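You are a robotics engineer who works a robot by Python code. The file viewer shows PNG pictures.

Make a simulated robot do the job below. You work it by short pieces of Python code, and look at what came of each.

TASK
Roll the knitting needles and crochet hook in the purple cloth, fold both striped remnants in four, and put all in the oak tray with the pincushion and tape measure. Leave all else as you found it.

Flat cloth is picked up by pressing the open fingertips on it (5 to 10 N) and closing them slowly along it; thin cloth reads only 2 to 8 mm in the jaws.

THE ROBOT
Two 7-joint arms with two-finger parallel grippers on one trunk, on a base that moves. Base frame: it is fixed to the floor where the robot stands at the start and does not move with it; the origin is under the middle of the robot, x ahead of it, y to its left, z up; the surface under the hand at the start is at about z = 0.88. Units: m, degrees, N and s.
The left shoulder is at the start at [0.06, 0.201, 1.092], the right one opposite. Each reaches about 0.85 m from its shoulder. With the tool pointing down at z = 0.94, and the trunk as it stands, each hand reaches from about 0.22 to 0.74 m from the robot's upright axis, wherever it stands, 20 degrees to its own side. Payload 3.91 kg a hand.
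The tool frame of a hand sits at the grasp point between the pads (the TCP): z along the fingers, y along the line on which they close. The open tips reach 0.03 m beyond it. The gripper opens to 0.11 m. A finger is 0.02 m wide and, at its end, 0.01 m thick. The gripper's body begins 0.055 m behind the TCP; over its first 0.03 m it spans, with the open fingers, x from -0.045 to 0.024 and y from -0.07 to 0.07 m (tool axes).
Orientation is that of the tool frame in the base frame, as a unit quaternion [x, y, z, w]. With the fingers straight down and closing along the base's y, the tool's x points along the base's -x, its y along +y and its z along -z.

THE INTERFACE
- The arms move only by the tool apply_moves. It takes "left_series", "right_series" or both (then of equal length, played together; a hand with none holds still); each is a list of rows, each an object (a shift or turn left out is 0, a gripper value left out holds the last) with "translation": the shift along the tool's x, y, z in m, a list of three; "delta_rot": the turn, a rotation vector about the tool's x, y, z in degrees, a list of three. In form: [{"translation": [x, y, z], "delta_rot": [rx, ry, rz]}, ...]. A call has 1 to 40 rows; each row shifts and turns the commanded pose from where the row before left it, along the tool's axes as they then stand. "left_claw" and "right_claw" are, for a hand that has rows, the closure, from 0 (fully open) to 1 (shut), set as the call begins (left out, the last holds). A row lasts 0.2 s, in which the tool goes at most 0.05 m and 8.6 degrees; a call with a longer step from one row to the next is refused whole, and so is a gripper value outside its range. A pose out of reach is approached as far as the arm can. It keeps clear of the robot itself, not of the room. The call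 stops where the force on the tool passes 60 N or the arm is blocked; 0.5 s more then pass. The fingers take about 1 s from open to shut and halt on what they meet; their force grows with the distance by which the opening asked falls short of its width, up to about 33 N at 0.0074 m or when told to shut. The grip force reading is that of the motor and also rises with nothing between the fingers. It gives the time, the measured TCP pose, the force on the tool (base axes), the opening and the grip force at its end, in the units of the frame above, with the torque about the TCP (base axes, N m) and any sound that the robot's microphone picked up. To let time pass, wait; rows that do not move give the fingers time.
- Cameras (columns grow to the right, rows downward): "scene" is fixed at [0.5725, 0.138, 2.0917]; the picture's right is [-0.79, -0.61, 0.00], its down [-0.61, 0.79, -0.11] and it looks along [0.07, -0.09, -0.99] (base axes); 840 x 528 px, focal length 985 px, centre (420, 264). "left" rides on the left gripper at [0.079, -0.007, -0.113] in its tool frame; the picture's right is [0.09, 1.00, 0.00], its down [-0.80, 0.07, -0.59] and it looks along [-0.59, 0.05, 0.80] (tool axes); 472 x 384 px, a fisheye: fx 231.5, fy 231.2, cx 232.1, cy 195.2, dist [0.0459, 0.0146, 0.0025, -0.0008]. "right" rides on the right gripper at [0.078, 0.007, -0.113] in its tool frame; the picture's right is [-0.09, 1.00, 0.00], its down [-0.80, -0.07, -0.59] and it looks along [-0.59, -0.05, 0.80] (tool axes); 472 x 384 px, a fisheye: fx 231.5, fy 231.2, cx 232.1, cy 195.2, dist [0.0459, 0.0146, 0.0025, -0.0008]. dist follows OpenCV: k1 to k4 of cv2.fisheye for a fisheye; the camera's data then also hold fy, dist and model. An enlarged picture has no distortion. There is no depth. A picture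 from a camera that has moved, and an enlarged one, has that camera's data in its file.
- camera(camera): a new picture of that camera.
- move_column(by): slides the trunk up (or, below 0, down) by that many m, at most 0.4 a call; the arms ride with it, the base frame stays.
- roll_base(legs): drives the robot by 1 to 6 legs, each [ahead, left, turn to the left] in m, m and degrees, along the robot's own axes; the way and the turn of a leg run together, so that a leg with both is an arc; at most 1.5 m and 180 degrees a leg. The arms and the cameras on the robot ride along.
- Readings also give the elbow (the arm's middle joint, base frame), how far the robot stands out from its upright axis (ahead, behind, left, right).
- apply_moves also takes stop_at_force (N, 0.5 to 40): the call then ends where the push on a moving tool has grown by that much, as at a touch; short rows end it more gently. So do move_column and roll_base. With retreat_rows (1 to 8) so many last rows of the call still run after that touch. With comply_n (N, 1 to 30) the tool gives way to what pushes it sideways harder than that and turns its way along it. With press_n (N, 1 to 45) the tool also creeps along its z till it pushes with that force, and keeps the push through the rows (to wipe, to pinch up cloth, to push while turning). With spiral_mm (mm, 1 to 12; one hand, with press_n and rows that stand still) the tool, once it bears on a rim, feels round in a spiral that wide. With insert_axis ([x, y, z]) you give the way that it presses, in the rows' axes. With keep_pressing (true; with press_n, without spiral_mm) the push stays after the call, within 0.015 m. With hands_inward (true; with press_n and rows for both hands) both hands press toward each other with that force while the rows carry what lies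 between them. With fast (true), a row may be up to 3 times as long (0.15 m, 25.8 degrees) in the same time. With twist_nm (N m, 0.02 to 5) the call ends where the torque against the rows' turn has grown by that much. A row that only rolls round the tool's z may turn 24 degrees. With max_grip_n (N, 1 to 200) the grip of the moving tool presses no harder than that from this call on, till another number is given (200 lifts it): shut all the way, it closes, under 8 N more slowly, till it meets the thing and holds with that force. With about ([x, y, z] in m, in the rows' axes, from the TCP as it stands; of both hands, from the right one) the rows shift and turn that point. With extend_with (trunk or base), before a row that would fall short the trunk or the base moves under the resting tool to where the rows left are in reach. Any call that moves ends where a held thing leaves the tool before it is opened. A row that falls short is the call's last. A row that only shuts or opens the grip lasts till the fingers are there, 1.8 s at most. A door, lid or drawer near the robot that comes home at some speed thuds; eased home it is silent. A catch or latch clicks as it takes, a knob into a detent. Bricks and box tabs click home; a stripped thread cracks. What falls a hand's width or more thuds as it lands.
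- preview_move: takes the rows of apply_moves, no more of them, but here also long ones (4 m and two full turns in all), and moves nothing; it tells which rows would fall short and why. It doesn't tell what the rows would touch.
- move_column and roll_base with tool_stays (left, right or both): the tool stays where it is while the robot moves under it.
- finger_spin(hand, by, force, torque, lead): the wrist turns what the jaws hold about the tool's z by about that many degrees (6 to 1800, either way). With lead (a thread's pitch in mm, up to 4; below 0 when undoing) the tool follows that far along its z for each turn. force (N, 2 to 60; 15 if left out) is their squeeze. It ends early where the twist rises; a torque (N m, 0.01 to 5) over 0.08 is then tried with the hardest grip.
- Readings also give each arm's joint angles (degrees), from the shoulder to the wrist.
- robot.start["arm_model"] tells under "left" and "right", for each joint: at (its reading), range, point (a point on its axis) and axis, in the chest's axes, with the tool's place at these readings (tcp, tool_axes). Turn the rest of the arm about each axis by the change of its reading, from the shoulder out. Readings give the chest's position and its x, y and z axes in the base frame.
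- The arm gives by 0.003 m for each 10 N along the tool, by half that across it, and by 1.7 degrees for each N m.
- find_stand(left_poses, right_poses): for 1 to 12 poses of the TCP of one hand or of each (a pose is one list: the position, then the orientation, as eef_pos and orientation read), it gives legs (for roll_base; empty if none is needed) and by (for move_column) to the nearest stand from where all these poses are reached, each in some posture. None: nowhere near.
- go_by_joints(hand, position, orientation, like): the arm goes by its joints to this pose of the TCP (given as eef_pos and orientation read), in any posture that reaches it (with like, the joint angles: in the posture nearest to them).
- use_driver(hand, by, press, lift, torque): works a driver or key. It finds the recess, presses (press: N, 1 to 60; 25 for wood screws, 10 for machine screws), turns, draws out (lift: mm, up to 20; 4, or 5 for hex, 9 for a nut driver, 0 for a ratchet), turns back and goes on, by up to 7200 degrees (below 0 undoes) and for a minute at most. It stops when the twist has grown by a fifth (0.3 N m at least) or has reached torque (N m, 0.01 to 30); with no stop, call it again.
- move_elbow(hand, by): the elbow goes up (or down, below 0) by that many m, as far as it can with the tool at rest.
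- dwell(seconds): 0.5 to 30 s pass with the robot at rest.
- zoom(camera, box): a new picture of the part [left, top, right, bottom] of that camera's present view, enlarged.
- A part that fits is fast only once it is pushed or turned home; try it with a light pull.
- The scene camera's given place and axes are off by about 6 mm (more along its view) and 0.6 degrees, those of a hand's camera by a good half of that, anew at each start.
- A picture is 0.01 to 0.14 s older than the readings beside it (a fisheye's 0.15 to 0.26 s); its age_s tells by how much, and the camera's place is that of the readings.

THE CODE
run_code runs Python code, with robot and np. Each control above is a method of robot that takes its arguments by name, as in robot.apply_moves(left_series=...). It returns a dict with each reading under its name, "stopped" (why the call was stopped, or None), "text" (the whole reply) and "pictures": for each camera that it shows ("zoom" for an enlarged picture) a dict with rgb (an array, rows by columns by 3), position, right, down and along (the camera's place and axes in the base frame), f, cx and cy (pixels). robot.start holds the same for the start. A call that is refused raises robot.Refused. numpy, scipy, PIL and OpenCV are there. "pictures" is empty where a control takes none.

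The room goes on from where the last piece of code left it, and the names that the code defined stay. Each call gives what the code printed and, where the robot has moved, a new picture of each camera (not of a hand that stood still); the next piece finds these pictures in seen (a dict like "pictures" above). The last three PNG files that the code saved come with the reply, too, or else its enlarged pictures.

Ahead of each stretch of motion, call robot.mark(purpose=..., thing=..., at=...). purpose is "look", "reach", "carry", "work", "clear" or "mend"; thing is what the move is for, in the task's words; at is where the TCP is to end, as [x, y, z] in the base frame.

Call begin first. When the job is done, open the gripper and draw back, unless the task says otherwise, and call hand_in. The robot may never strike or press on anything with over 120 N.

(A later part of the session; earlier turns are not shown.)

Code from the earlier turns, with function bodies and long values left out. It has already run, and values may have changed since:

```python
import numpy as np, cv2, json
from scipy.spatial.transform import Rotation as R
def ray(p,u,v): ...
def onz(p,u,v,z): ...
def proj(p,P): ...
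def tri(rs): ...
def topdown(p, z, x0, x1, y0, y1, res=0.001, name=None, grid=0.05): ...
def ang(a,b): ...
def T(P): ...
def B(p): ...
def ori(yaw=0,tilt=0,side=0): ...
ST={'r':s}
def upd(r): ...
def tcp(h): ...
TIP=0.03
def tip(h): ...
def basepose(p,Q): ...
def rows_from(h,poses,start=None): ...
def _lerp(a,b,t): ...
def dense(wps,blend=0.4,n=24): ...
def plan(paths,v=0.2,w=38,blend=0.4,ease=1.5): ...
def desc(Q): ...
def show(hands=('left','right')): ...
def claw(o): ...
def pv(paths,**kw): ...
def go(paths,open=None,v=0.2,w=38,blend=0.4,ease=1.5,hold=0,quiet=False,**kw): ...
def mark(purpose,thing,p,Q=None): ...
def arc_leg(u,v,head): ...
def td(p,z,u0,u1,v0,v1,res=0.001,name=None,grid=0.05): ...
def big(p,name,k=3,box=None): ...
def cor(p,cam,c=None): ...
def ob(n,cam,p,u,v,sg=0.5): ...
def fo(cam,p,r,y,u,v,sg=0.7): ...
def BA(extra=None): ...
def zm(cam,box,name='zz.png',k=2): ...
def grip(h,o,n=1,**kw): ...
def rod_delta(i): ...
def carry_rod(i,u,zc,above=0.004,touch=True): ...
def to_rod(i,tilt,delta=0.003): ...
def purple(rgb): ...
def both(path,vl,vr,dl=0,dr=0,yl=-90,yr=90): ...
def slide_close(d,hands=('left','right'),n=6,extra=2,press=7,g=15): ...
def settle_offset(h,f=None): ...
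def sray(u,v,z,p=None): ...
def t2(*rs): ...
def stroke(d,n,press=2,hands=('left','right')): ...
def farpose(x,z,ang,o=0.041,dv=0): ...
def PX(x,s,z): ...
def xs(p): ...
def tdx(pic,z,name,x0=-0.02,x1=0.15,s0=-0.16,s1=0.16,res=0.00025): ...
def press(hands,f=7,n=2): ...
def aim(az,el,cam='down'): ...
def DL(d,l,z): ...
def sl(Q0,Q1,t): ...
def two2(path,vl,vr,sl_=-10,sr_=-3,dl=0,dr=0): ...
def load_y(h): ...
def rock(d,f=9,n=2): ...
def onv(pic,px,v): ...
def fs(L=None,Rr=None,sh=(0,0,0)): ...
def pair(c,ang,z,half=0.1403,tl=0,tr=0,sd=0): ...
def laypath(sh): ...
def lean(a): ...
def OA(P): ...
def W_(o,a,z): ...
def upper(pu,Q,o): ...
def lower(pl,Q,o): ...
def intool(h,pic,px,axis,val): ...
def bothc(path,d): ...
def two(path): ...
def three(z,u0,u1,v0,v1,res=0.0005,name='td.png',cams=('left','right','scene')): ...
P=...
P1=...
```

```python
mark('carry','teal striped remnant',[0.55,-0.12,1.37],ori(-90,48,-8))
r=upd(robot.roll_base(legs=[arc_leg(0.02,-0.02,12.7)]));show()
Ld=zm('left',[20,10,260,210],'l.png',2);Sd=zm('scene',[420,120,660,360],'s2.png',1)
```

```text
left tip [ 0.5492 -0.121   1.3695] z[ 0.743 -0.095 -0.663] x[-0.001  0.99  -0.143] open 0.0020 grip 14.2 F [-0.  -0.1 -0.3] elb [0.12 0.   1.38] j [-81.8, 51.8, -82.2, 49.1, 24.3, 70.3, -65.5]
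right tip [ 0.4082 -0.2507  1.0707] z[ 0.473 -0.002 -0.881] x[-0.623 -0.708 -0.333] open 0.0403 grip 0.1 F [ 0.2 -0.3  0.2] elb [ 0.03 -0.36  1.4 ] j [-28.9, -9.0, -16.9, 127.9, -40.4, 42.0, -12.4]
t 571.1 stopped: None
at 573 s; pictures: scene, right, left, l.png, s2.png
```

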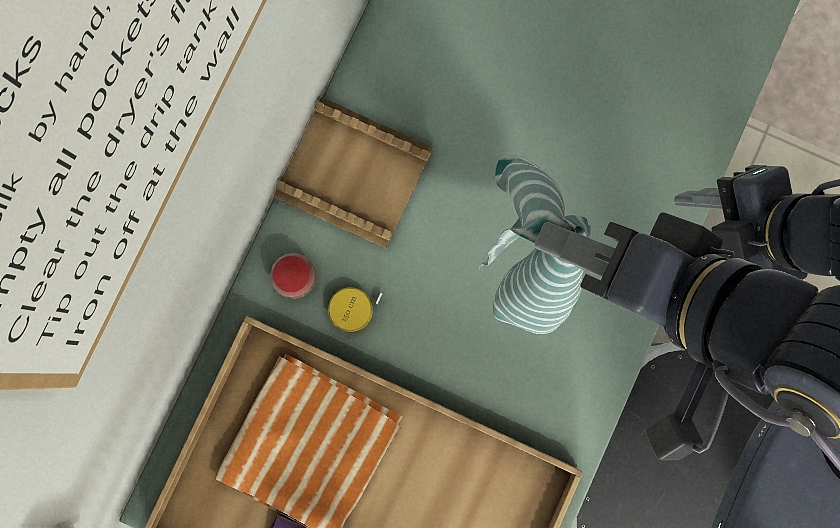

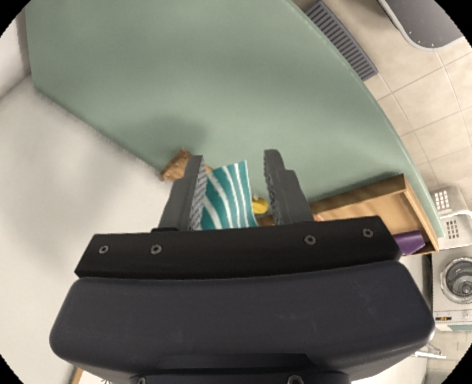

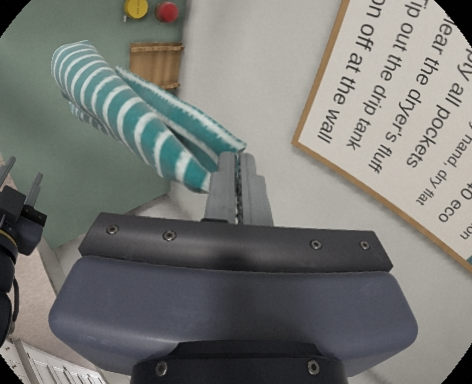

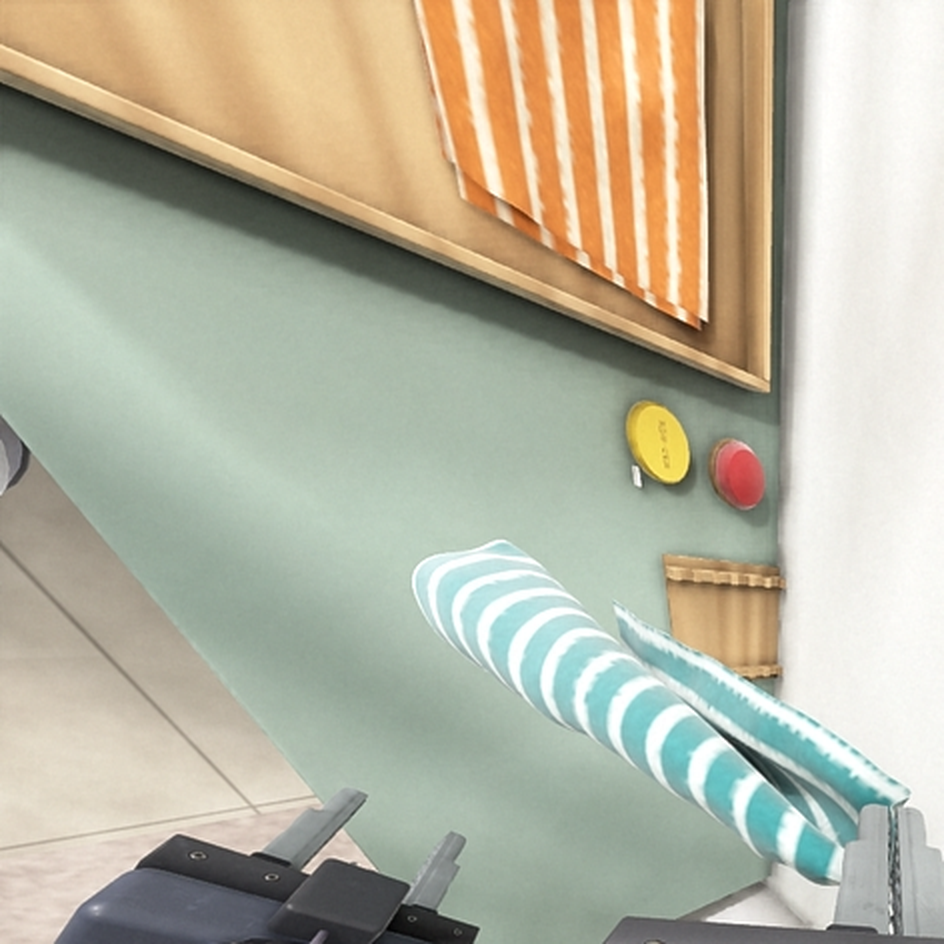

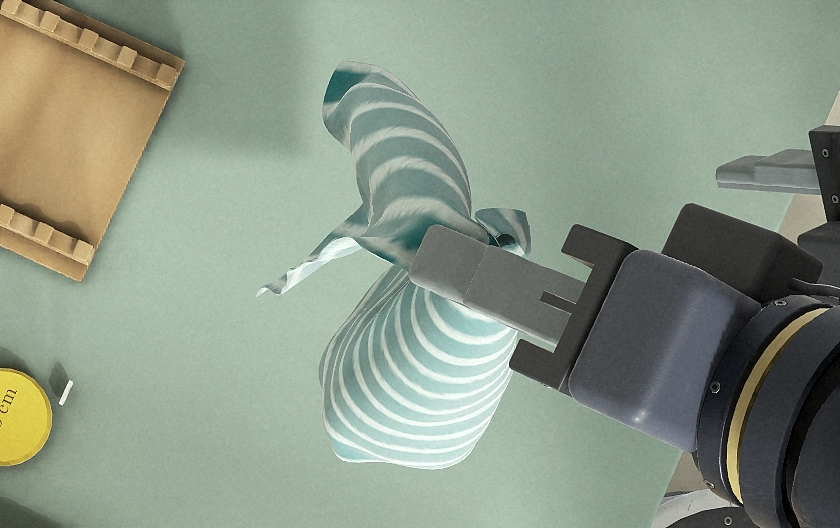

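```python
Sd=zm('scene',[470,150,610,345],'s2.png',2);Ld=zm('left',[45,30,175,150],'l.png',2);Rd=zm('right',[190,140,290,235],'r.png',2)
```

```text
at 578 s; pictures: s2.png, l.png, r.png
```

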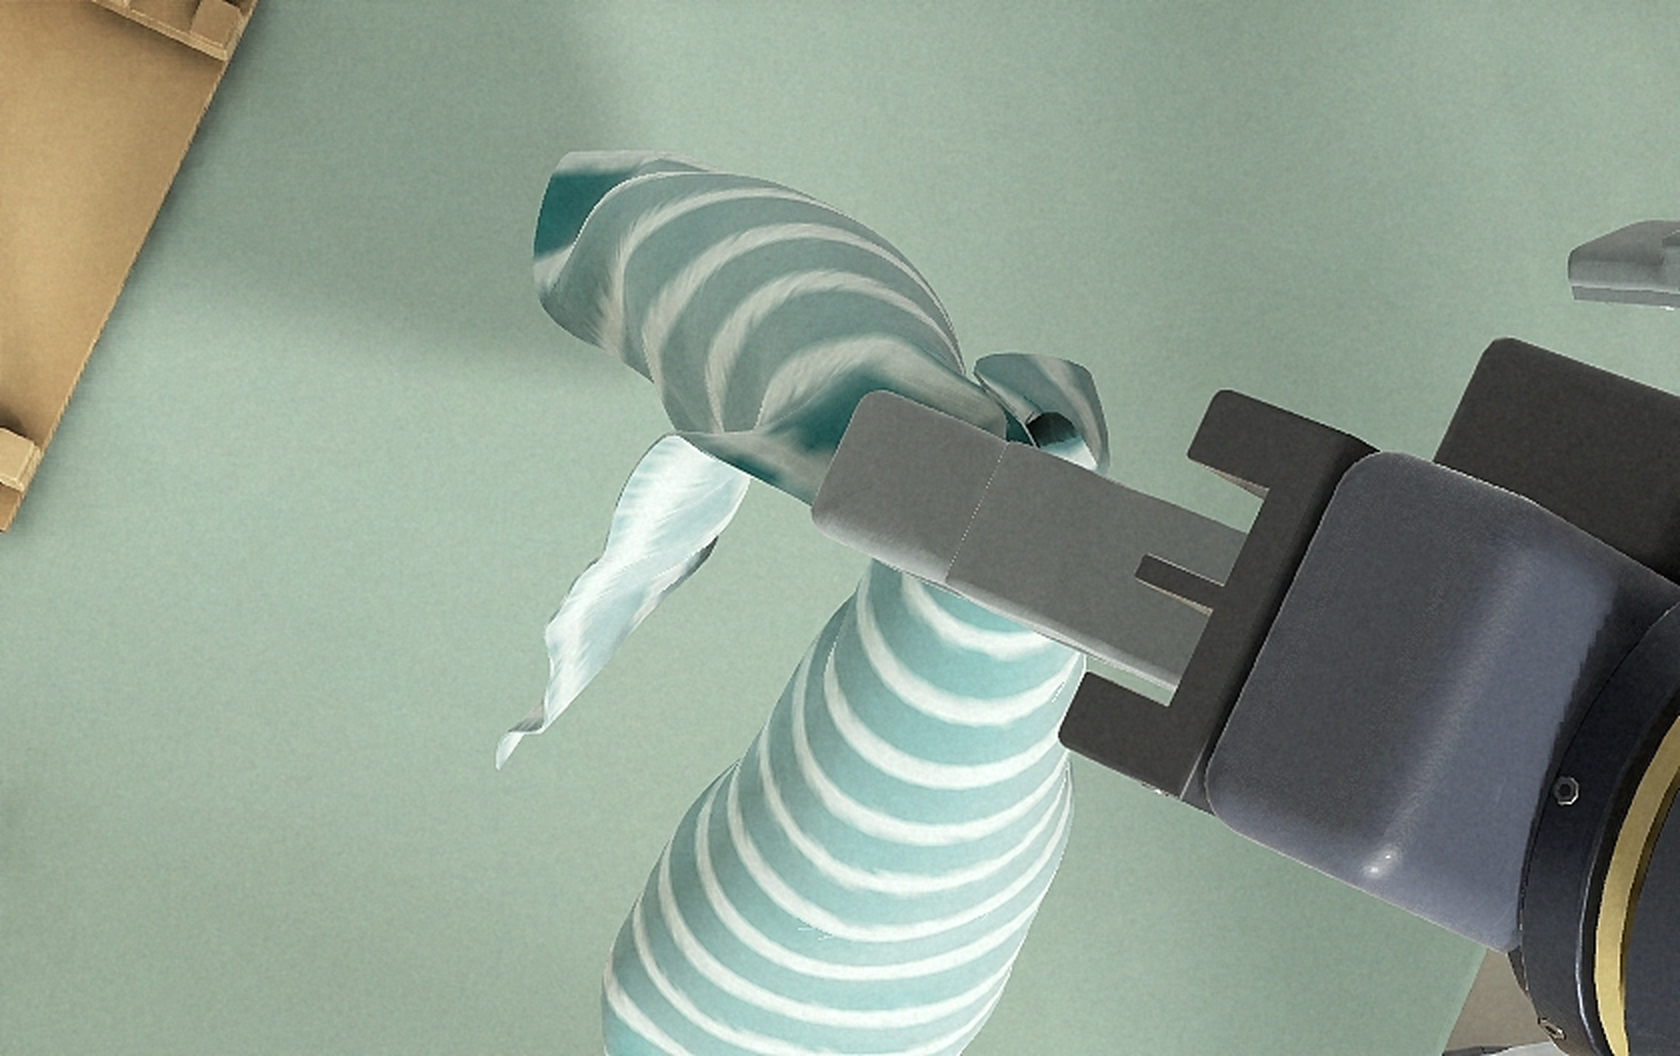

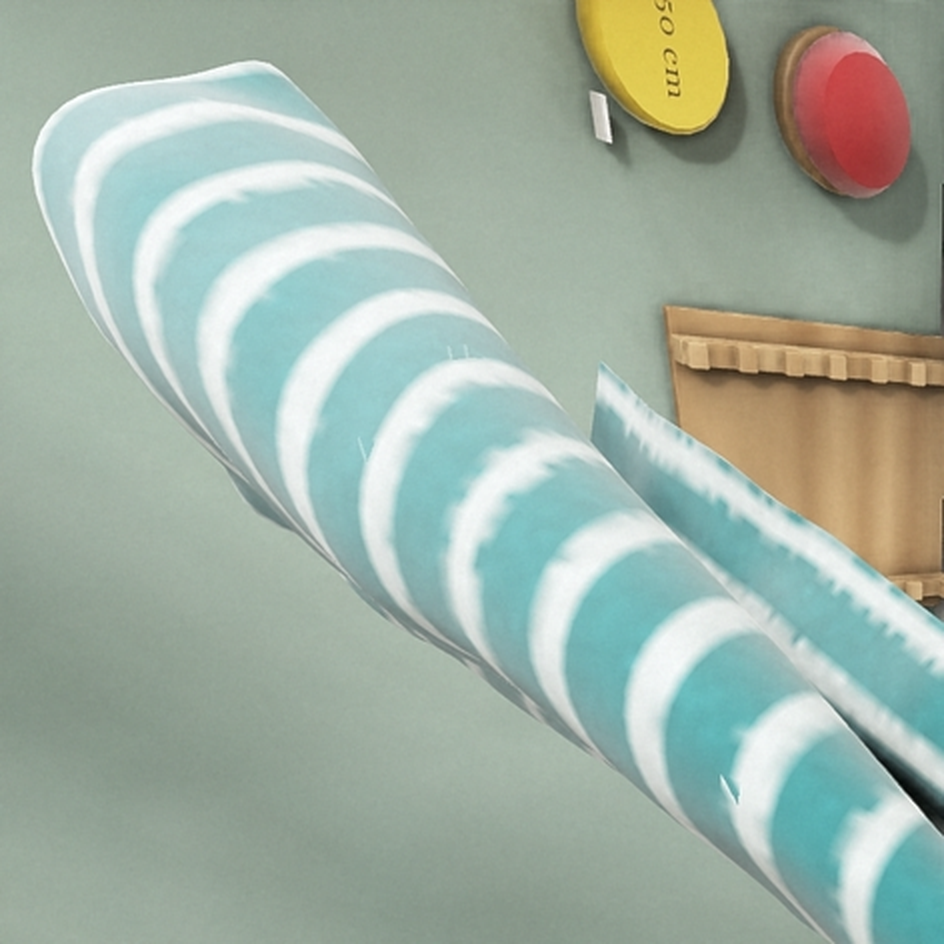

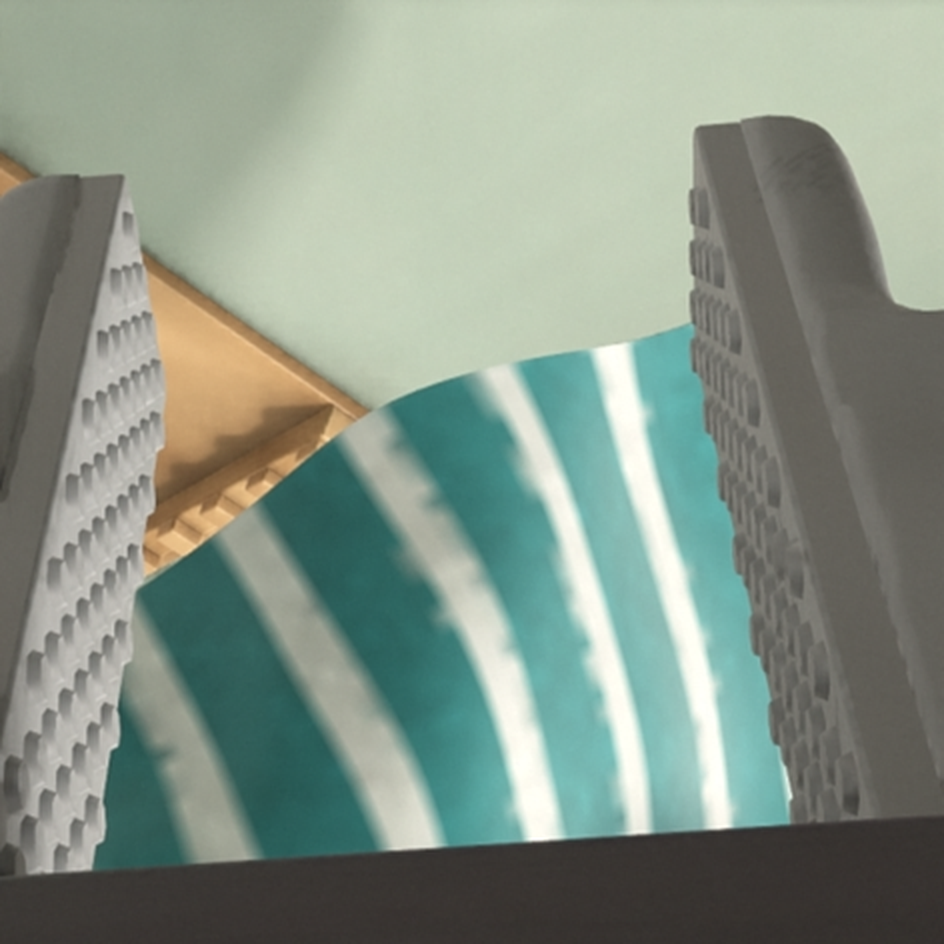

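```python
QU=aim(-75,35,'up');QW=aim(70,12)
print(np.degrees((tip('left')[1].inv()*QU).magnitude()),np.degrees((tip('right')[1].inv()*QW).magnitude()))
P={'left':[([0.53,-0.08,1.38],aim(-25,42,'up')*R.from_euler('z',-35,degrees=True)),([0.50,-0.04,1.385],QU)],'right':[([0.43,-0.27,1.08],sl(tip('right')[1],QW,0.5)),([0.45,-0.26,1.08],QW)]}
for p,Q in P['left']: print(desc(Q))
pv(P,v=0.15)
```

```text
149.71029006602544 70.28684990662012
z[ 0.674 -0.314 -0.669] x[0.739 0.288 0.609]
z[ 0.212 -0.791 -0.574] x[ 0.148 -0.554  0.819]
rows 22 left hand would fall short: row 20, 21 (row 20: joint 7 at its end (1 is at the shoulder); short by 0.002 m and 4.0 degrees; another posture of the arm reaches the last pose; with extend_with the robot looks for a place from which the rows are in reach)
at 578 s; pictures: scene
```

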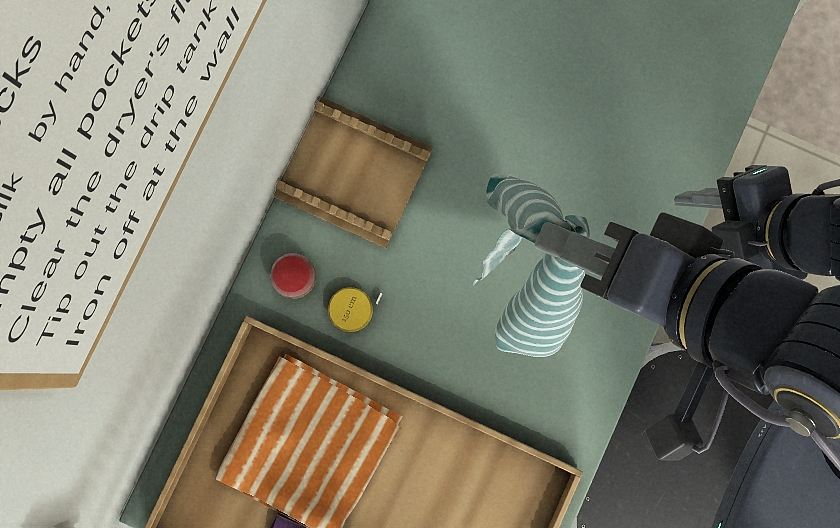

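```python
QU=aim(-62,35,'up')
P={'left':[([0.53,-0.08,1.38],aim(-22,42,'up')*R.from_euler('z',-38,degrees=True)),([0.50,-0.04,1.385],QU)],'right':[([0.43,-0.27,1.08],sl(tip('right')[1],QW,0.5)),([0.46,-0.26,1.08],QW)]}
pv(P,v=0.15)
mark('reach','teal striped remnant',[0.46,-0.26,1.08],QW)
r=go(P,v=0.15,open={'right':0.06},ease=2.5,hold=2)
Sd=zm('scene',[470,230,680,440],'s2.png',1);Rd=zm('right',[110,20,370,230],'r.png',2);Ld=zm('left',[130,120,340,290],'l.png',2)
```

```text
rows 21 every row is in reach
left tip [ 0.5015 -0.04    1.383 ] z[ 0.394 -0.715 -0.577] x[ 0.301 -0.493  0.816] open 0.0020 grip 13.4 F [-0.  -0.2 -0.3] elb [0.36 0.28 1.25] j [8.1, 57.9, 125.0, 67.9, -83.5, 95.8, -172.4]
right tip [ 0.46   -0.2596  1.0802] z[ 0.337  0.917 -0.211] x[-0.073 -0.198 -0.977] open 0.0603 grip 0.1 F [-0.1 -0.2  0. ] elb [ 0.09 -0.54  1.22] j [-92.0, -48.2, -102.7, 105.6, 14.9, 55.9, -102.0]
t 583.9 stopped: None
at 586 s; pictures: scene, right, left, s2.png, r.png, l.png
```

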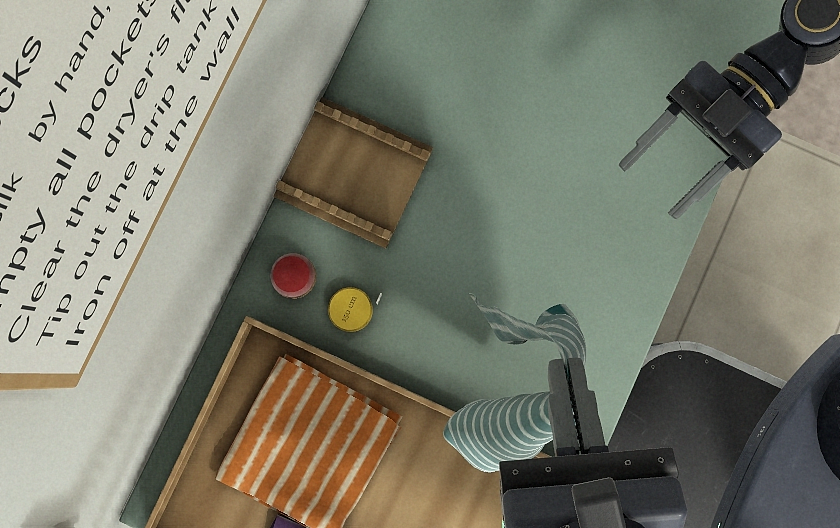

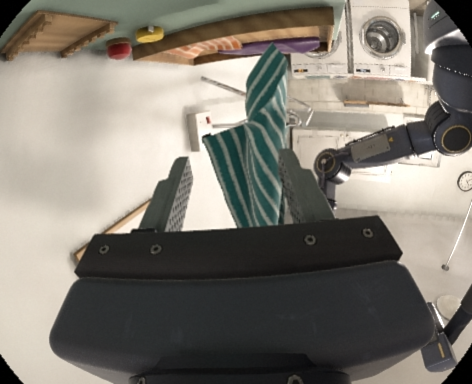

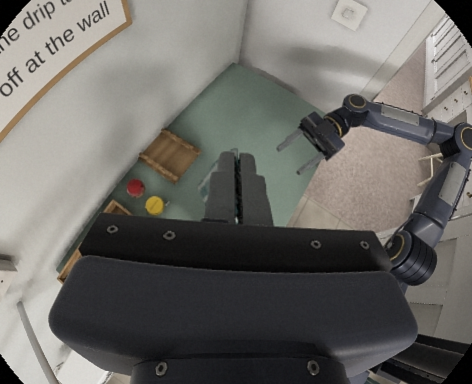

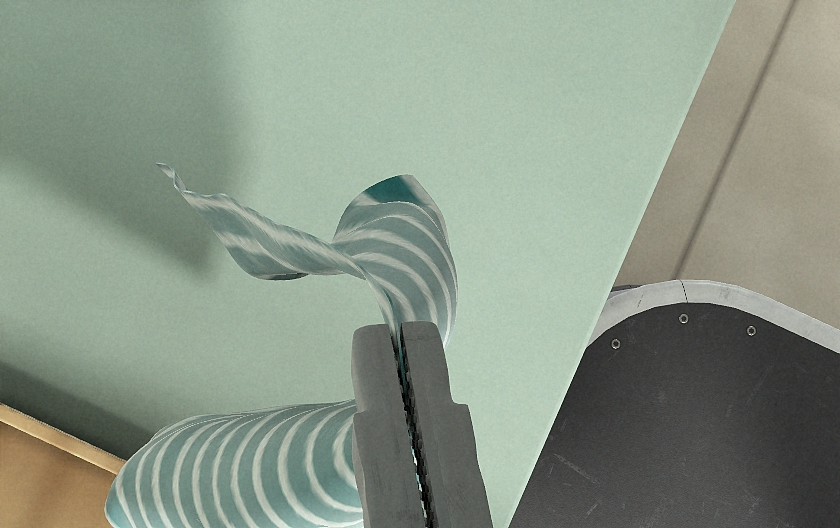

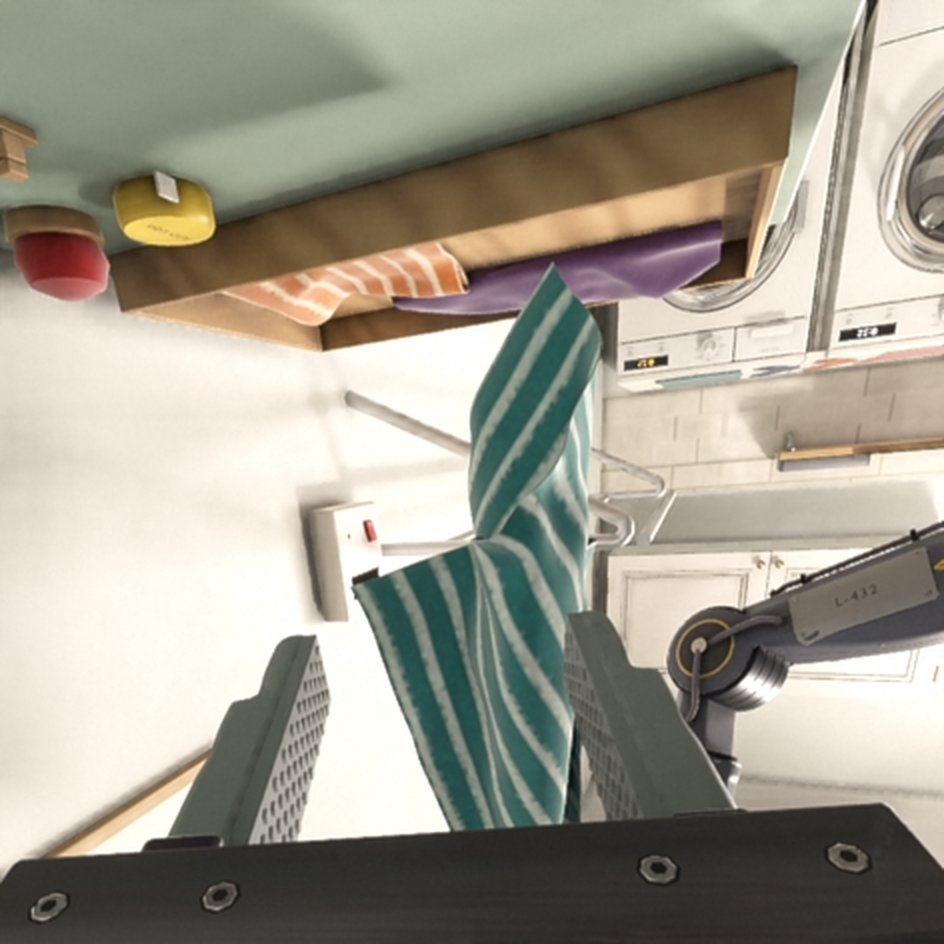

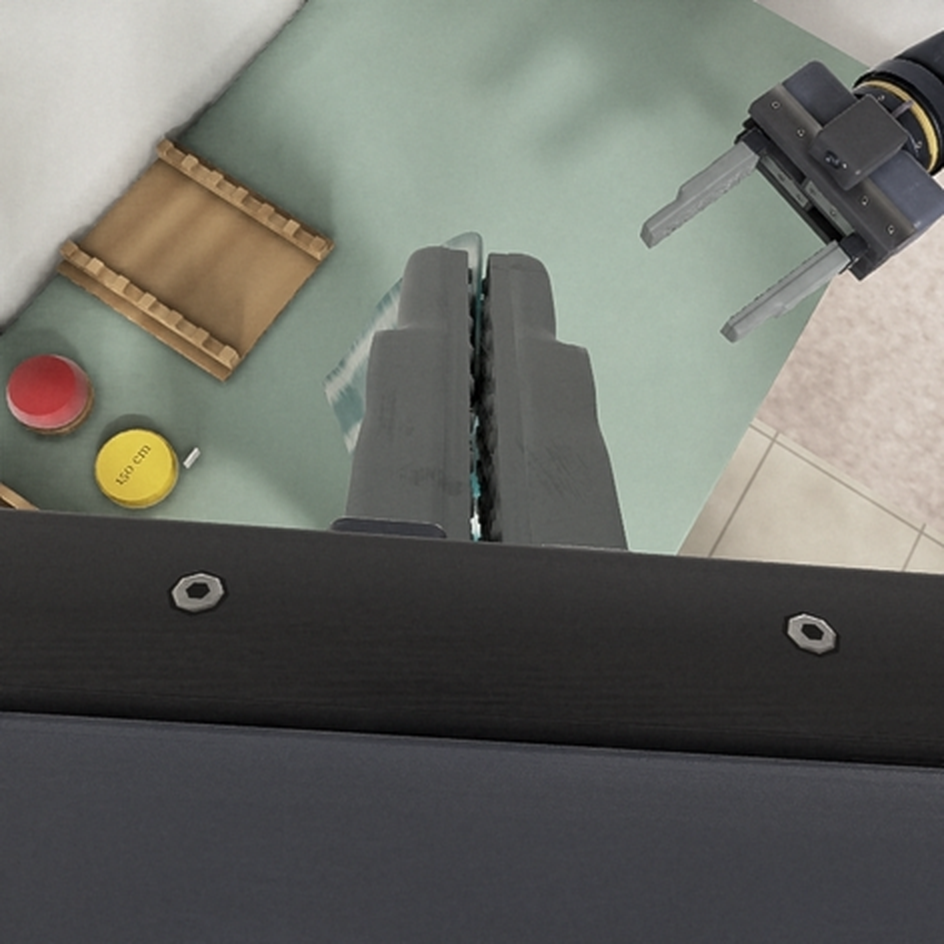

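```python
r=upd(robot.dwell(seconds=8))
Sd=zm('scene',[440,260,620,440],'s2.png',2);Rd=zm('right',[170,30,330,230],'r.png',2)
```

```text
at 594 s; pictures: scene, s2.png, r.png
```

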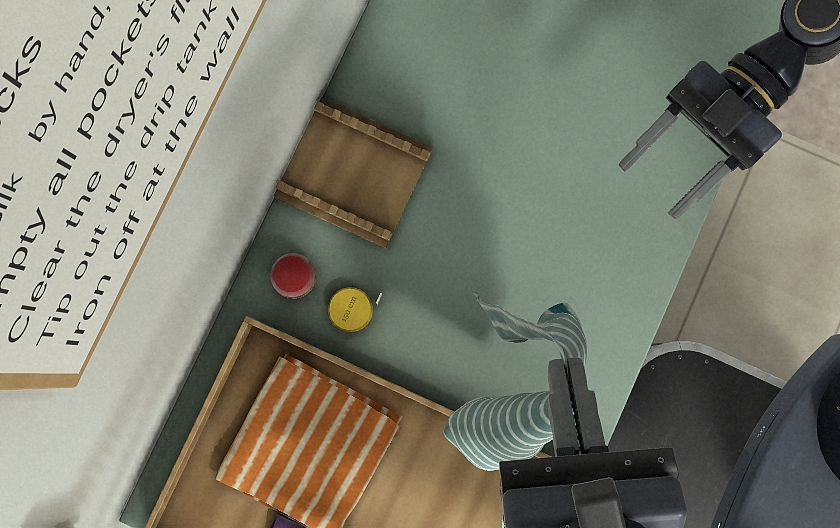

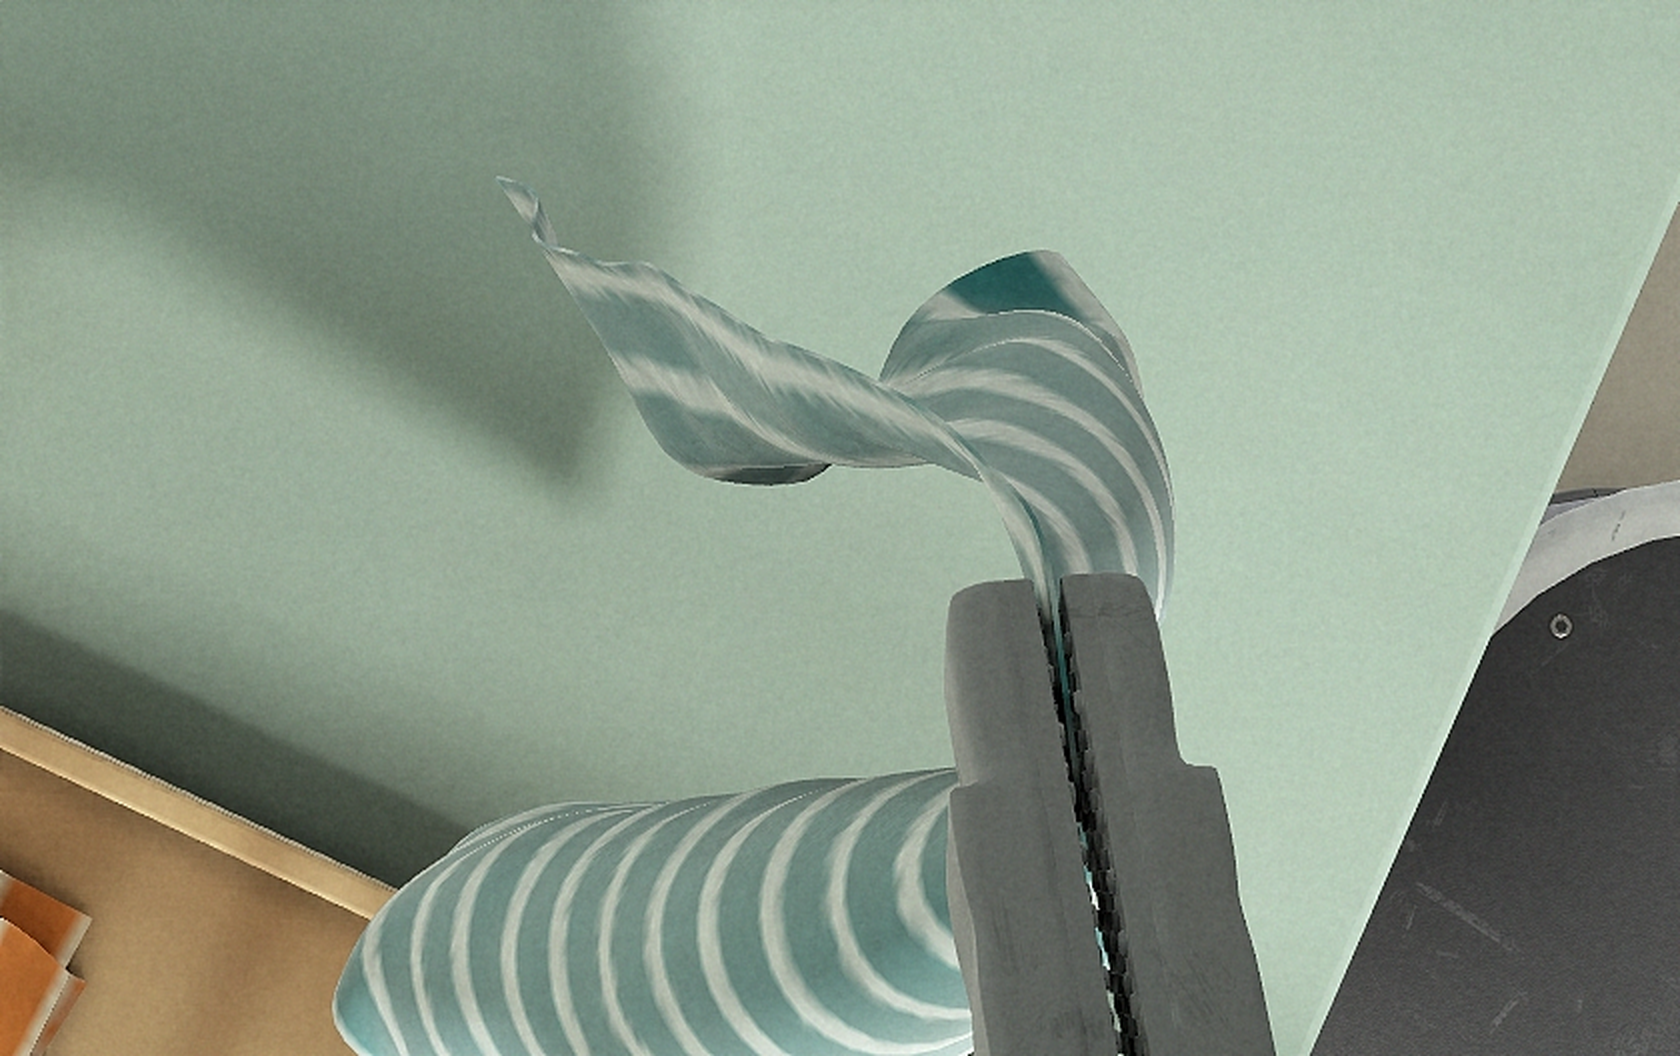

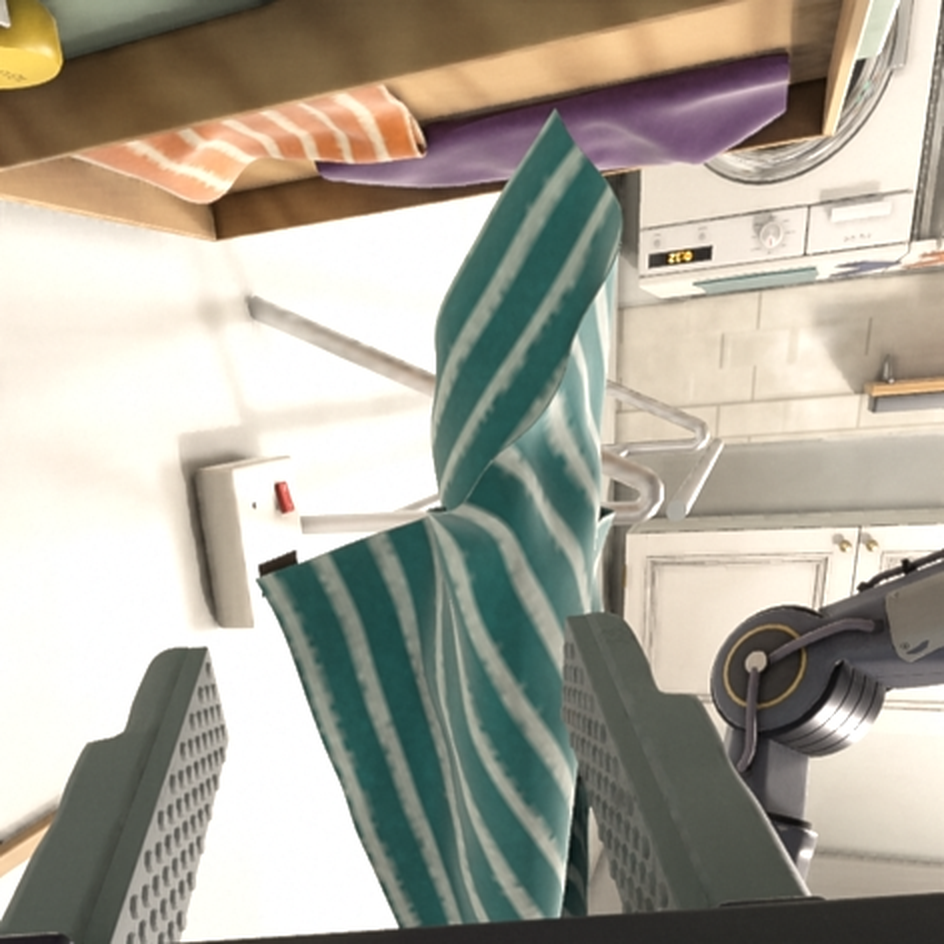

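```python
s=cor(Sd,'scene');rr=cor(Rd,'right')
def tt(a,b): return t2(ray(s,a[0]/2,a[1]/2),ray(rr,b[0]/2,b[1]/2))
E=tt((497,177),(257,580));print('E',E)
print('st2',tt((565,270),(322,556)));print('st3',tt((622,370),(380,535)));print('G',tt((1050,252),(555,110)))
for b in [(290,640),(320,730),(360,830)]:
    print(b,min((tt(a,b) for a in [(520,185),(540,200),(552,230),(560,250),(600,262),(640,263),(700,295),(760,330),(820,355)]),key=lambda x:x[1][0]))
for az in (105,115,125,135,145):
    Q=aim(az,15);d_=Q.apply([0,0,1]);print(az,end=' ');pv({'right':[(E[0]-0.07*d_,Q),(E[0]+0.016*d_,Q)]})
```

```text
E (array([ 0.5825, -0.0867,  1.0975]), [0.0016, 0.0016])
st2 (array([ 0.562 , -0.0763,  1.091 ]), [0.005, 0.005])
st3 (array([ 0.5438, -0.0648,  1.0854]), [0.0071, 0.0071])
G (array([ 0.4681, -0.1285,  0.9732]), [0.0125, 0.0125])
(290, 640) (array([ 0.5724, -0.0811,  1.1227]), [0.0003, 0.0003])
(320, 730) (array([ 0.565 , -0.0765,  1.1629]), [0.0012, 0.0012])
(360, 830) (array([ 0.5515, -0.0744,  1.2104]), [0.0021, 0.0021])
105 rows 9 right hand would fall short: row 5, 6, 7, 8 (row 5: joint 1 at its end (1 is at the shoulder); short by 0.016 m and 3.0 degrees; another posture of the arm reaches the last pose; with extend_with the robot looks for a place from which the rows are in reach)
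115 rows 10 right hand would fall short: row 5, 6, 7, 8, 9 (row 5: joint 1 at its end (1 is at the shoulder); short by 0.008 m and 2.0 degrees; another posture of the arm reaches the last pose; with extend_with the robot looks for a place from which the rows are in reach)
125 rows 11 right hand would fall short: row 5, 6, 7, 8, 9, 11 (row 5: joint 1 at its end (1 is at the shoulder); short by 0.004 m and 1.0 degrees; another posture of the arm reaches the last pose; with extend_with the robot looks for a place from which the rows are in reach)
135 rows 12 right hand would fall short: row 6, 7, 8, 9, 10 (row 6: joint 1 at its end (1 is at the shoulder); short by 0.027 m and 7.0 degrees; no clear posture reaches the last pose from here; it does with the base 0.1 m ahead and 0.0 to the left; it does with the tool turned by [7.0, -4.0, -29.0] degrees about the base axes; with extend_with the robot looks for a place from which the rows are in reach)
145 rows 13 right hand would fall short: row 6, 7, 8, 9, 10, 11 (row 6: joint 1 at its end (1 is at the shoulder); short by 0.026 m and 7.0 degrees; no clear posture reaches the last pose from here; it does with the base 0.1 m ahead and 0.0 to the left; it does with the tool turned by [7.0, -3.0, -29.0] degrees about the base axes; with extend_with the robot looks for a place from which the rows are in reach)
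at 594 s; pictures: scene
```

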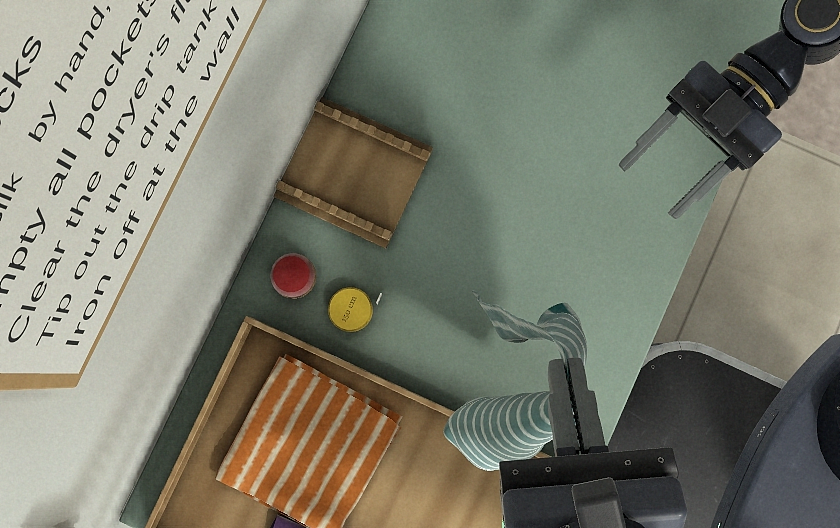

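```python
AM=robot.start['arm_model']
import json;print(json.dumps(AM)[:2500])
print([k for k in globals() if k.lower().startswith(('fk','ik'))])
```

```text
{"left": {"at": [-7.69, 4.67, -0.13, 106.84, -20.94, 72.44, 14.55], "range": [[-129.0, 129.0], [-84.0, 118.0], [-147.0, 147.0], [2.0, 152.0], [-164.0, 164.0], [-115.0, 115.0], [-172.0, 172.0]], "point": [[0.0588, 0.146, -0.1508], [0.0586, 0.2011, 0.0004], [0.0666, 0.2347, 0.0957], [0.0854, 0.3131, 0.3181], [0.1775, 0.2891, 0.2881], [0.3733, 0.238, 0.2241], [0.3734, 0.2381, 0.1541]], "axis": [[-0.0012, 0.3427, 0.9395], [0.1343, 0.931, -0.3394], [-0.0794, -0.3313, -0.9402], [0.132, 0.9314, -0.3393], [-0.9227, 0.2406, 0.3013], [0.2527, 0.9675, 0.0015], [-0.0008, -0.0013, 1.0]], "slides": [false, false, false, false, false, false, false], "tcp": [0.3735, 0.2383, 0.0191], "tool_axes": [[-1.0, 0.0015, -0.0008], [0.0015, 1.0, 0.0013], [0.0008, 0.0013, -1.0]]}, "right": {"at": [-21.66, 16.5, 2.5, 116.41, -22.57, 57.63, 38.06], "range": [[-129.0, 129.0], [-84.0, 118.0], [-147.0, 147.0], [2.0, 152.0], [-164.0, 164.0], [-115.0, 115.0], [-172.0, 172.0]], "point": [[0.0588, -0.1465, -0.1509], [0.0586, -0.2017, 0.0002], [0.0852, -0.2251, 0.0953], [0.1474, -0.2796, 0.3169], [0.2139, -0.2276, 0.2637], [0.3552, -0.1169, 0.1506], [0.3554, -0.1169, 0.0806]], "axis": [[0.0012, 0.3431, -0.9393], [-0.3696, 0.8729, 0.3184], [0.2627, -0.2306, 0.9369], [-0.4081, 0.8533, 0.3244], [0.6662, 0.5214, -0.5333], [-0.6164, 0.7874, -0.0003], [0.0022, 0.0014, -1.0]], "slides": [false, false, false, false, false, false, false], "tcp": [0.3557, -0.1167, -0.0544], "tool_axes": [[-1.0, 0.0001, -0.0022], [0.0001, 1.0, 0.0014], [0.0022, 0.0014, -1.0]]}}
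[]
at 594 s; pictures: none, as the robot has not moved
```

```python
from scipy.optimize import least_squares
def chest(base=None,dz=0):
    "chest pose in table frame; base=(u,v,psi)"
    r=ST['r'];c=T(np.array(r['chest position']));A=np.stack([T(np.array(a)) for a in r['chest axes']],1)
    if base is not None:
        c=np.array([base[0],base[1],c[2]]);A=R.from_euler('z',base[2],degrees=True).as_matrix()
    return c+[0,0,dz],A
def FK(h,q,ch=None):
    m=AM[h];c,A=ch or chest();Rm=np.eye(3);t=np.zeros(3);pts=[]
    for i in range(7):
        p=np.array(m['point'][i]);pts.append(c+A@(Rm@p+t))
        Ri=R.from_rotvec(np.array(m['axis'][i])*np.radians(q[i]-m['at'][i])).as_matrix()
        t=t+Rm@(p-Ri@p);Rm=Rm@Ri
    Q=A@Rm@np.array(m['tool_axes']).T
    return c+A@(Rm@np.array(m['tcp'])+t)+Q[:,2]*TIP,Q,np.array(pts)
def IK(h,p,Q,q0,ch=None,w=0.0002,margin=3):
    rg=np.array(AM[h]['range']);lo=rg[:,0]+margin;hi=rg[:,1]-margin;q0=np.clip(q0,lo+1e-3,hi-1e-3);Qm=Q.as_matrix()
    def f(q):
        pp,QQ,_=FK(h,q,ch);return np.r_[pp-p,0.3*R.from_matrix(QQ@Qm.T).as_rotvec(),w*0.1*(q-q0)]
    s=least_squares(f,q0,bounds=(lo,hi));return s.x,np.linalg.norm(s.fun[:6])
for h in ('left','right'):
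    p,Q,pts=FK(h,ST['r'][h+'_joint angles']);print(h,p-tip(h)[0],np.degrees((R.from_matrix(Q).inv()*tip(h)[1]).magnitude()),pts[3],pts[5])
def sols(h,p,Q,ch=None,n=25,seed=0):
    rg=np.array(AM[h]['range']);rs=np.random.RandomState(seed);out=[]
    for k in range(n):
        q,e=IK(h,np.array(p),Q,rs.uniform(rg[:,0],rg[:,1]),ch,w=0.00001)
        if e<0.002: out.append((np.round(q),np.round(FK(h,q,ch)[2][3],2)))
    return out
for az in (115,130):
    Q=aim(az,15);print(az)
    for x in sols('right',E[0]+0.016*Q.apply([0,0,1]),Q): print(x)
```

```text
left [-0.0018 -0.0003  0.0008] 0.03521419424393956 [0.3624 0.2773 1.2492] [0.4069 0.1277 1.5194]
right [-0.0017 -0.0004  0.0002] 0.10769949879280372 [ 0.0868 -0.5384  1.2186] [ 0.3791 -0.4756  1.1296]
115
(array([ 23.,  73.,  67.,  46.,  -6.,  97., -89.]), array([ 0.38, -0.38,  1.14]))
(array([  25.,   84.,   94.,   46.,  149., -101.,  102.]), array([ 0.38, -0.37,  1.08]))
(array([   4.,   61.,    3.,   46., -134., -105.,   68.]), array([ 0.37, -0.3 ,  1.24]))
(array([   1.,   61.,   -5.,   46.,   51.,  107., -113.]), array([ 0.37, -0.29,  1.25]))
(array([  17.,   66.,   40.,   46.,   17.,   98., -100.]), array([ 0.37, -0.36,  1.19]))
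(array([  -5.,   62.,  -21.,   46., -117., -112.,   63.]), array([ 0.38, -0.26,  1.25]))
(array([   1.,   61.,   -4.,   46., -129., -107.,   67.]), array([ 0.37, -0.29,  1.25]))
(array([  25.,   86.,  100.,   46.,  144., -102.,  104.]), array([ 0.38, -0.36,  1.07]))
(array([  10.,   62.,   20.,   46.,   33.,  101., -107.]), array([ 0.37, -0.33,  1.22]))
(array([ 25.,  79.,  81.,  46., 161., -98.,  97.]), array([ 0.38, -0.38,  1.11]))
(array([ 25.,  79.,  82.,  46., 160., -98.,  97.]), array([ 0.38, -0.38,  1.11]))
(array([ 25.,  79.,  82.,  46., 160., -98.,  97.]), array([ 0.38, -0.38,  1.11]))
(array([  11.,   63.,   23.,   46.,   30.,  101., -106.]), array([ 0.37, -0.33,  1.22]))
(array([  24.,   89.,  107.,   46.,  137., -104.,  106.]), array([ 0.39, -0.35,  1.05]))
(array([  -2.,   61.,  -12.,   46., -124., -109.,   65.]), array([ 0.37, -0.27,  1.25]))
(array([ 19.,  67.,  46.,  46.,  12.,  97., -98.]), array([ 0.37, -0.36,  1.18]))
130
at 594 s; pictures: none, as the robot has not moved
```

```python
qL=np.array(ST['r']['left_joint angles']);qR=np.array(ST['r']['right_joint angles'])
pL=tip('left')[0]
for du,dv in [(-0.08,0),(-0.12,0),(-0.12,-0.05),(-0.16,0),(-0.16,-0.05),(-0.12,0.05)]:
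    sft=np.array([du,dv,0]);print(du,dv)
    for az in (-62,-75,-90):
        q,e=IK('left',pL+sft,aim(az,35,'up'),qL,margin=1);print('   L',az,np.round(q),round(e,4))
    for az in (110,125):
        Q=aim(az,15)
        for dd in (-0.05,0.016):
            q,e=IK('right',E[0]+sft+dd*Q.apply([0,0,1]),Q,qR);print('   R',az,dd,np.round(q),round(e,4),np.round(FK('right',q)[2][3],2))
```

```text
-0.08 0
   L -62 [  11.   56.  130.   81.  -79.   98. -162.] 0.0
   L -75 [  -1.   68.  145.   76.  -90.  113. -171.] 0.0046
   L -90 [   1.   70.  146.   77.  -80.  111. -171.] 0.0502
   R 110 -0.05 [-126.  -73.  -90.   82.  -17.   82.  -77.] 0.0479 [ 0.27 -0.5   1.1 ]
   R 110 0.016 [-126.  -77.  -90.   92.  -21.   71.  -74.] 0.0549 [ 0.27 -0.5   1.07]
   R 125 -0.05 [-126.  -75.  -90.   81.  -16.   90.  -81.] 0.1035 [ 0.27 -0.5   1.09]
   R 125 0.016 [-126.  -78.  -90.   90.  -19.   82.  -79.] 0.0965 [ 0.27 -0.5   1.07]
-0.12 0
   L -62 [  12.   54.  133.   86.  -77.   99. -155.] 0.0
   L -75 [  10.   59.  135.   81.  -72.  100. -167.] 0.0
   L -90 [   0.   68.  146.   78.  -77.  111. -171.] 0.0241
   R 110 -0.05 [-126.  -72.  -90.   85.  -16.   82.  -76.] 0.0205 [ 0.27 -0.5   1.1 ]
   R 110 0.016 [-126.  -76.  -90.   96.  -20.   71.  -73.] 0.0302 [ 0.27 -0.5   1.08]
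   R 125 -0.05 [-126.  -74.  -90.   84.  -15.   91.  -81.] 0.0759 [ 0.27 -0.5   1.09]
   R 125 0.016 [-126.  -77.  -90.   94.  -18.   82.  -78.] 0.0715 [ 0.27 -0.5   1.07]
-0.12 -0.05
   L -62 [   4.   54.  126.   84.  -80.   96. -153.] 0.0
   L -75 [   4.   59.  129.   79.  -75.   96. -166.] 0.0
   L -90 [  -8.   72.  146.   77.  -86.  112. -171.] 0.0215
   R 110 -0.05 [-126.  -71.  -90.   77.  -15.   92.  -79.] 0.0042 [ 0.27 -0.51  1.11]
   R 110 0.016 [-126.  -74.  -90.   88.  -18.   80.  -76.] 0.0071 [ 0.27 -0.5   1.09]
   R 125 -0.05 [-126.  -73.  -90.   77.  -15.   99.  -82.] 0.0599 [ 0.27 -0.5   1.1 ]
   R 125 0.016 [-126.  -76.  -90.   87.  -17.   91.  -80.] 0.0496 [ 0.27 -0.5   1.08]
-0.16 0
   L -62 [  12.   52.  135.   90.  -75.  100. -149.] 0.0
   L -75 [  11.   57.  137.   86.  -70.  100. -161.] 0.0
   L -90 [   2.   66.  145.   80.  -72.  109. -171.] 0.0
   R 110 -0.05 [-126.  -59. -103.   90.   -1.   79.  -88.] 0.0 [ 0.25 -0.5   1.18]
   R 110 0.016 [-126.  -74.  -90.  100.  -19.   70.  -72.] 0.0068 [ 0.27 -0.5   1.09]
   R 125 -0.05 [-126.  -73.  -90.   87.  -14.   91.  -80.] 0.0491 [ 0.27 -0.5   1.1 ]
   R 125 0.016 [-126.  -76.  -90.   98.  -18.   81.  -77.] 0.0478 [ 0.27 -0.5   1.08]
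-0.16 -0.05
   L -62 [   4.   52.  127.   88.  -78.   96. -147.] 0.0
   L -75 [   4.   57.  131.   85.  -73.   96. -159.] 0.0
   L -90 [  -4.   67.  140.   78.  -76.  105. -171.] 0.0
   R 110 -0.05 [-123.  -54. -109.   86.    5.   87.  -95.] 0.0 [ 0.23 -0.51  1.2 ]
   R 110 0.016 [-125.  -54. -110.   96.    5.   75.  -96.] 0.0 [ 0.24 -0.5   1.2 ]
   R 125 -0.05 [-126.  -72.  -90.   80.  -14.  100.  -81.] 0.0312 [ 0.27 -0.5   1.1 ]
   R 125 0.016 [-126.  -75.  -90.   91.  -16.   90.  -79.] 0.0238 [ 0.27 -0.5   1.09]
-0.12 0.05
   L -62 [  18.   55.  140.   87.  -74.  103. -158.] 0.0
   L -75 [  16.   59.  141.   81.  -70.  104. -169.] 0.0
   L -90 [   9.   65.  146.   79.  -68.  110. -171.] 0.0336
   R 110 -0.05 [-126.  -73.  -90.   92.  -17.   73.  -74.] 0.0416 [ 0.27 -0.5   1.1 ]
   R 110 0.016 [-126.  -78.  -90.  102.  -23.   62.  -70.] 0.0575 [ 0.27 -0.5   1.07]
   R 125 -0.05 [-126.  -75.  -90.   90.  -16.   82.  -79.] 0.0961 [ 0.27 -0.5   1.08]
   R 125 0.016 [-126.  -80.  -90.  100.  -21.   74.  -76.] 0.097 [ 0.27 -0.5   1.06]
at 594 s; pictures: none, as the robot has not moved
```

```python
QU=aim(-80,35,'up');QW=aim(104,15)
Ep=np.array([0.4225,-0.14,1.105]);dW=QW.apply([0,0,1])
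P={'left':[([0.36,-0.07,1.385],QU)],'right':[(Ep-0.075*dW,QW)]}
pv(P,v=0.07,w=18,ease=4)
mark('reach','teal striped remnant',Ep,QW)
r=go(P,v=0.07,w=18,ease=4,open={'right':0.06},hold=2)
r=upd(robot.dwell(seconds=4))
Sd=zm('scene',[560,240,780,440],'s2.png',2);Rd=zm('right',[140,60,330,230],'r.png',2)
```

```text
rows 15 every row is in reach
left tip [ 0.3592 -0.0696  1.3842] z[ 0.143 -0.81  -0.568] x[ 0.098 -0.56   0.823] open 0.0020 grip 13.8 F [-0.2 -0.4 -0.4] elb [0.36 0.29 1.26] j [9.6, 56.0, 129.8, 81.5, -65.9, 93.4, -169.0]
right tip [ 0.4396 -0.2113  1.1249] z[-0.237  0.937 -0.256] x[ 0.067 -0.247 -0.967] open 0.0603 grip 0.1 F [ 0.   0.1 -0.1] elb [ 0.19 -0.52  1.22] j [-116.7, -50.5, -106.9, 86.6, 7.1, 86.9, -95.3]
t 598.0 stopped: None
at 602 s; pictures: scene, right, left, s2.png, r.png
```

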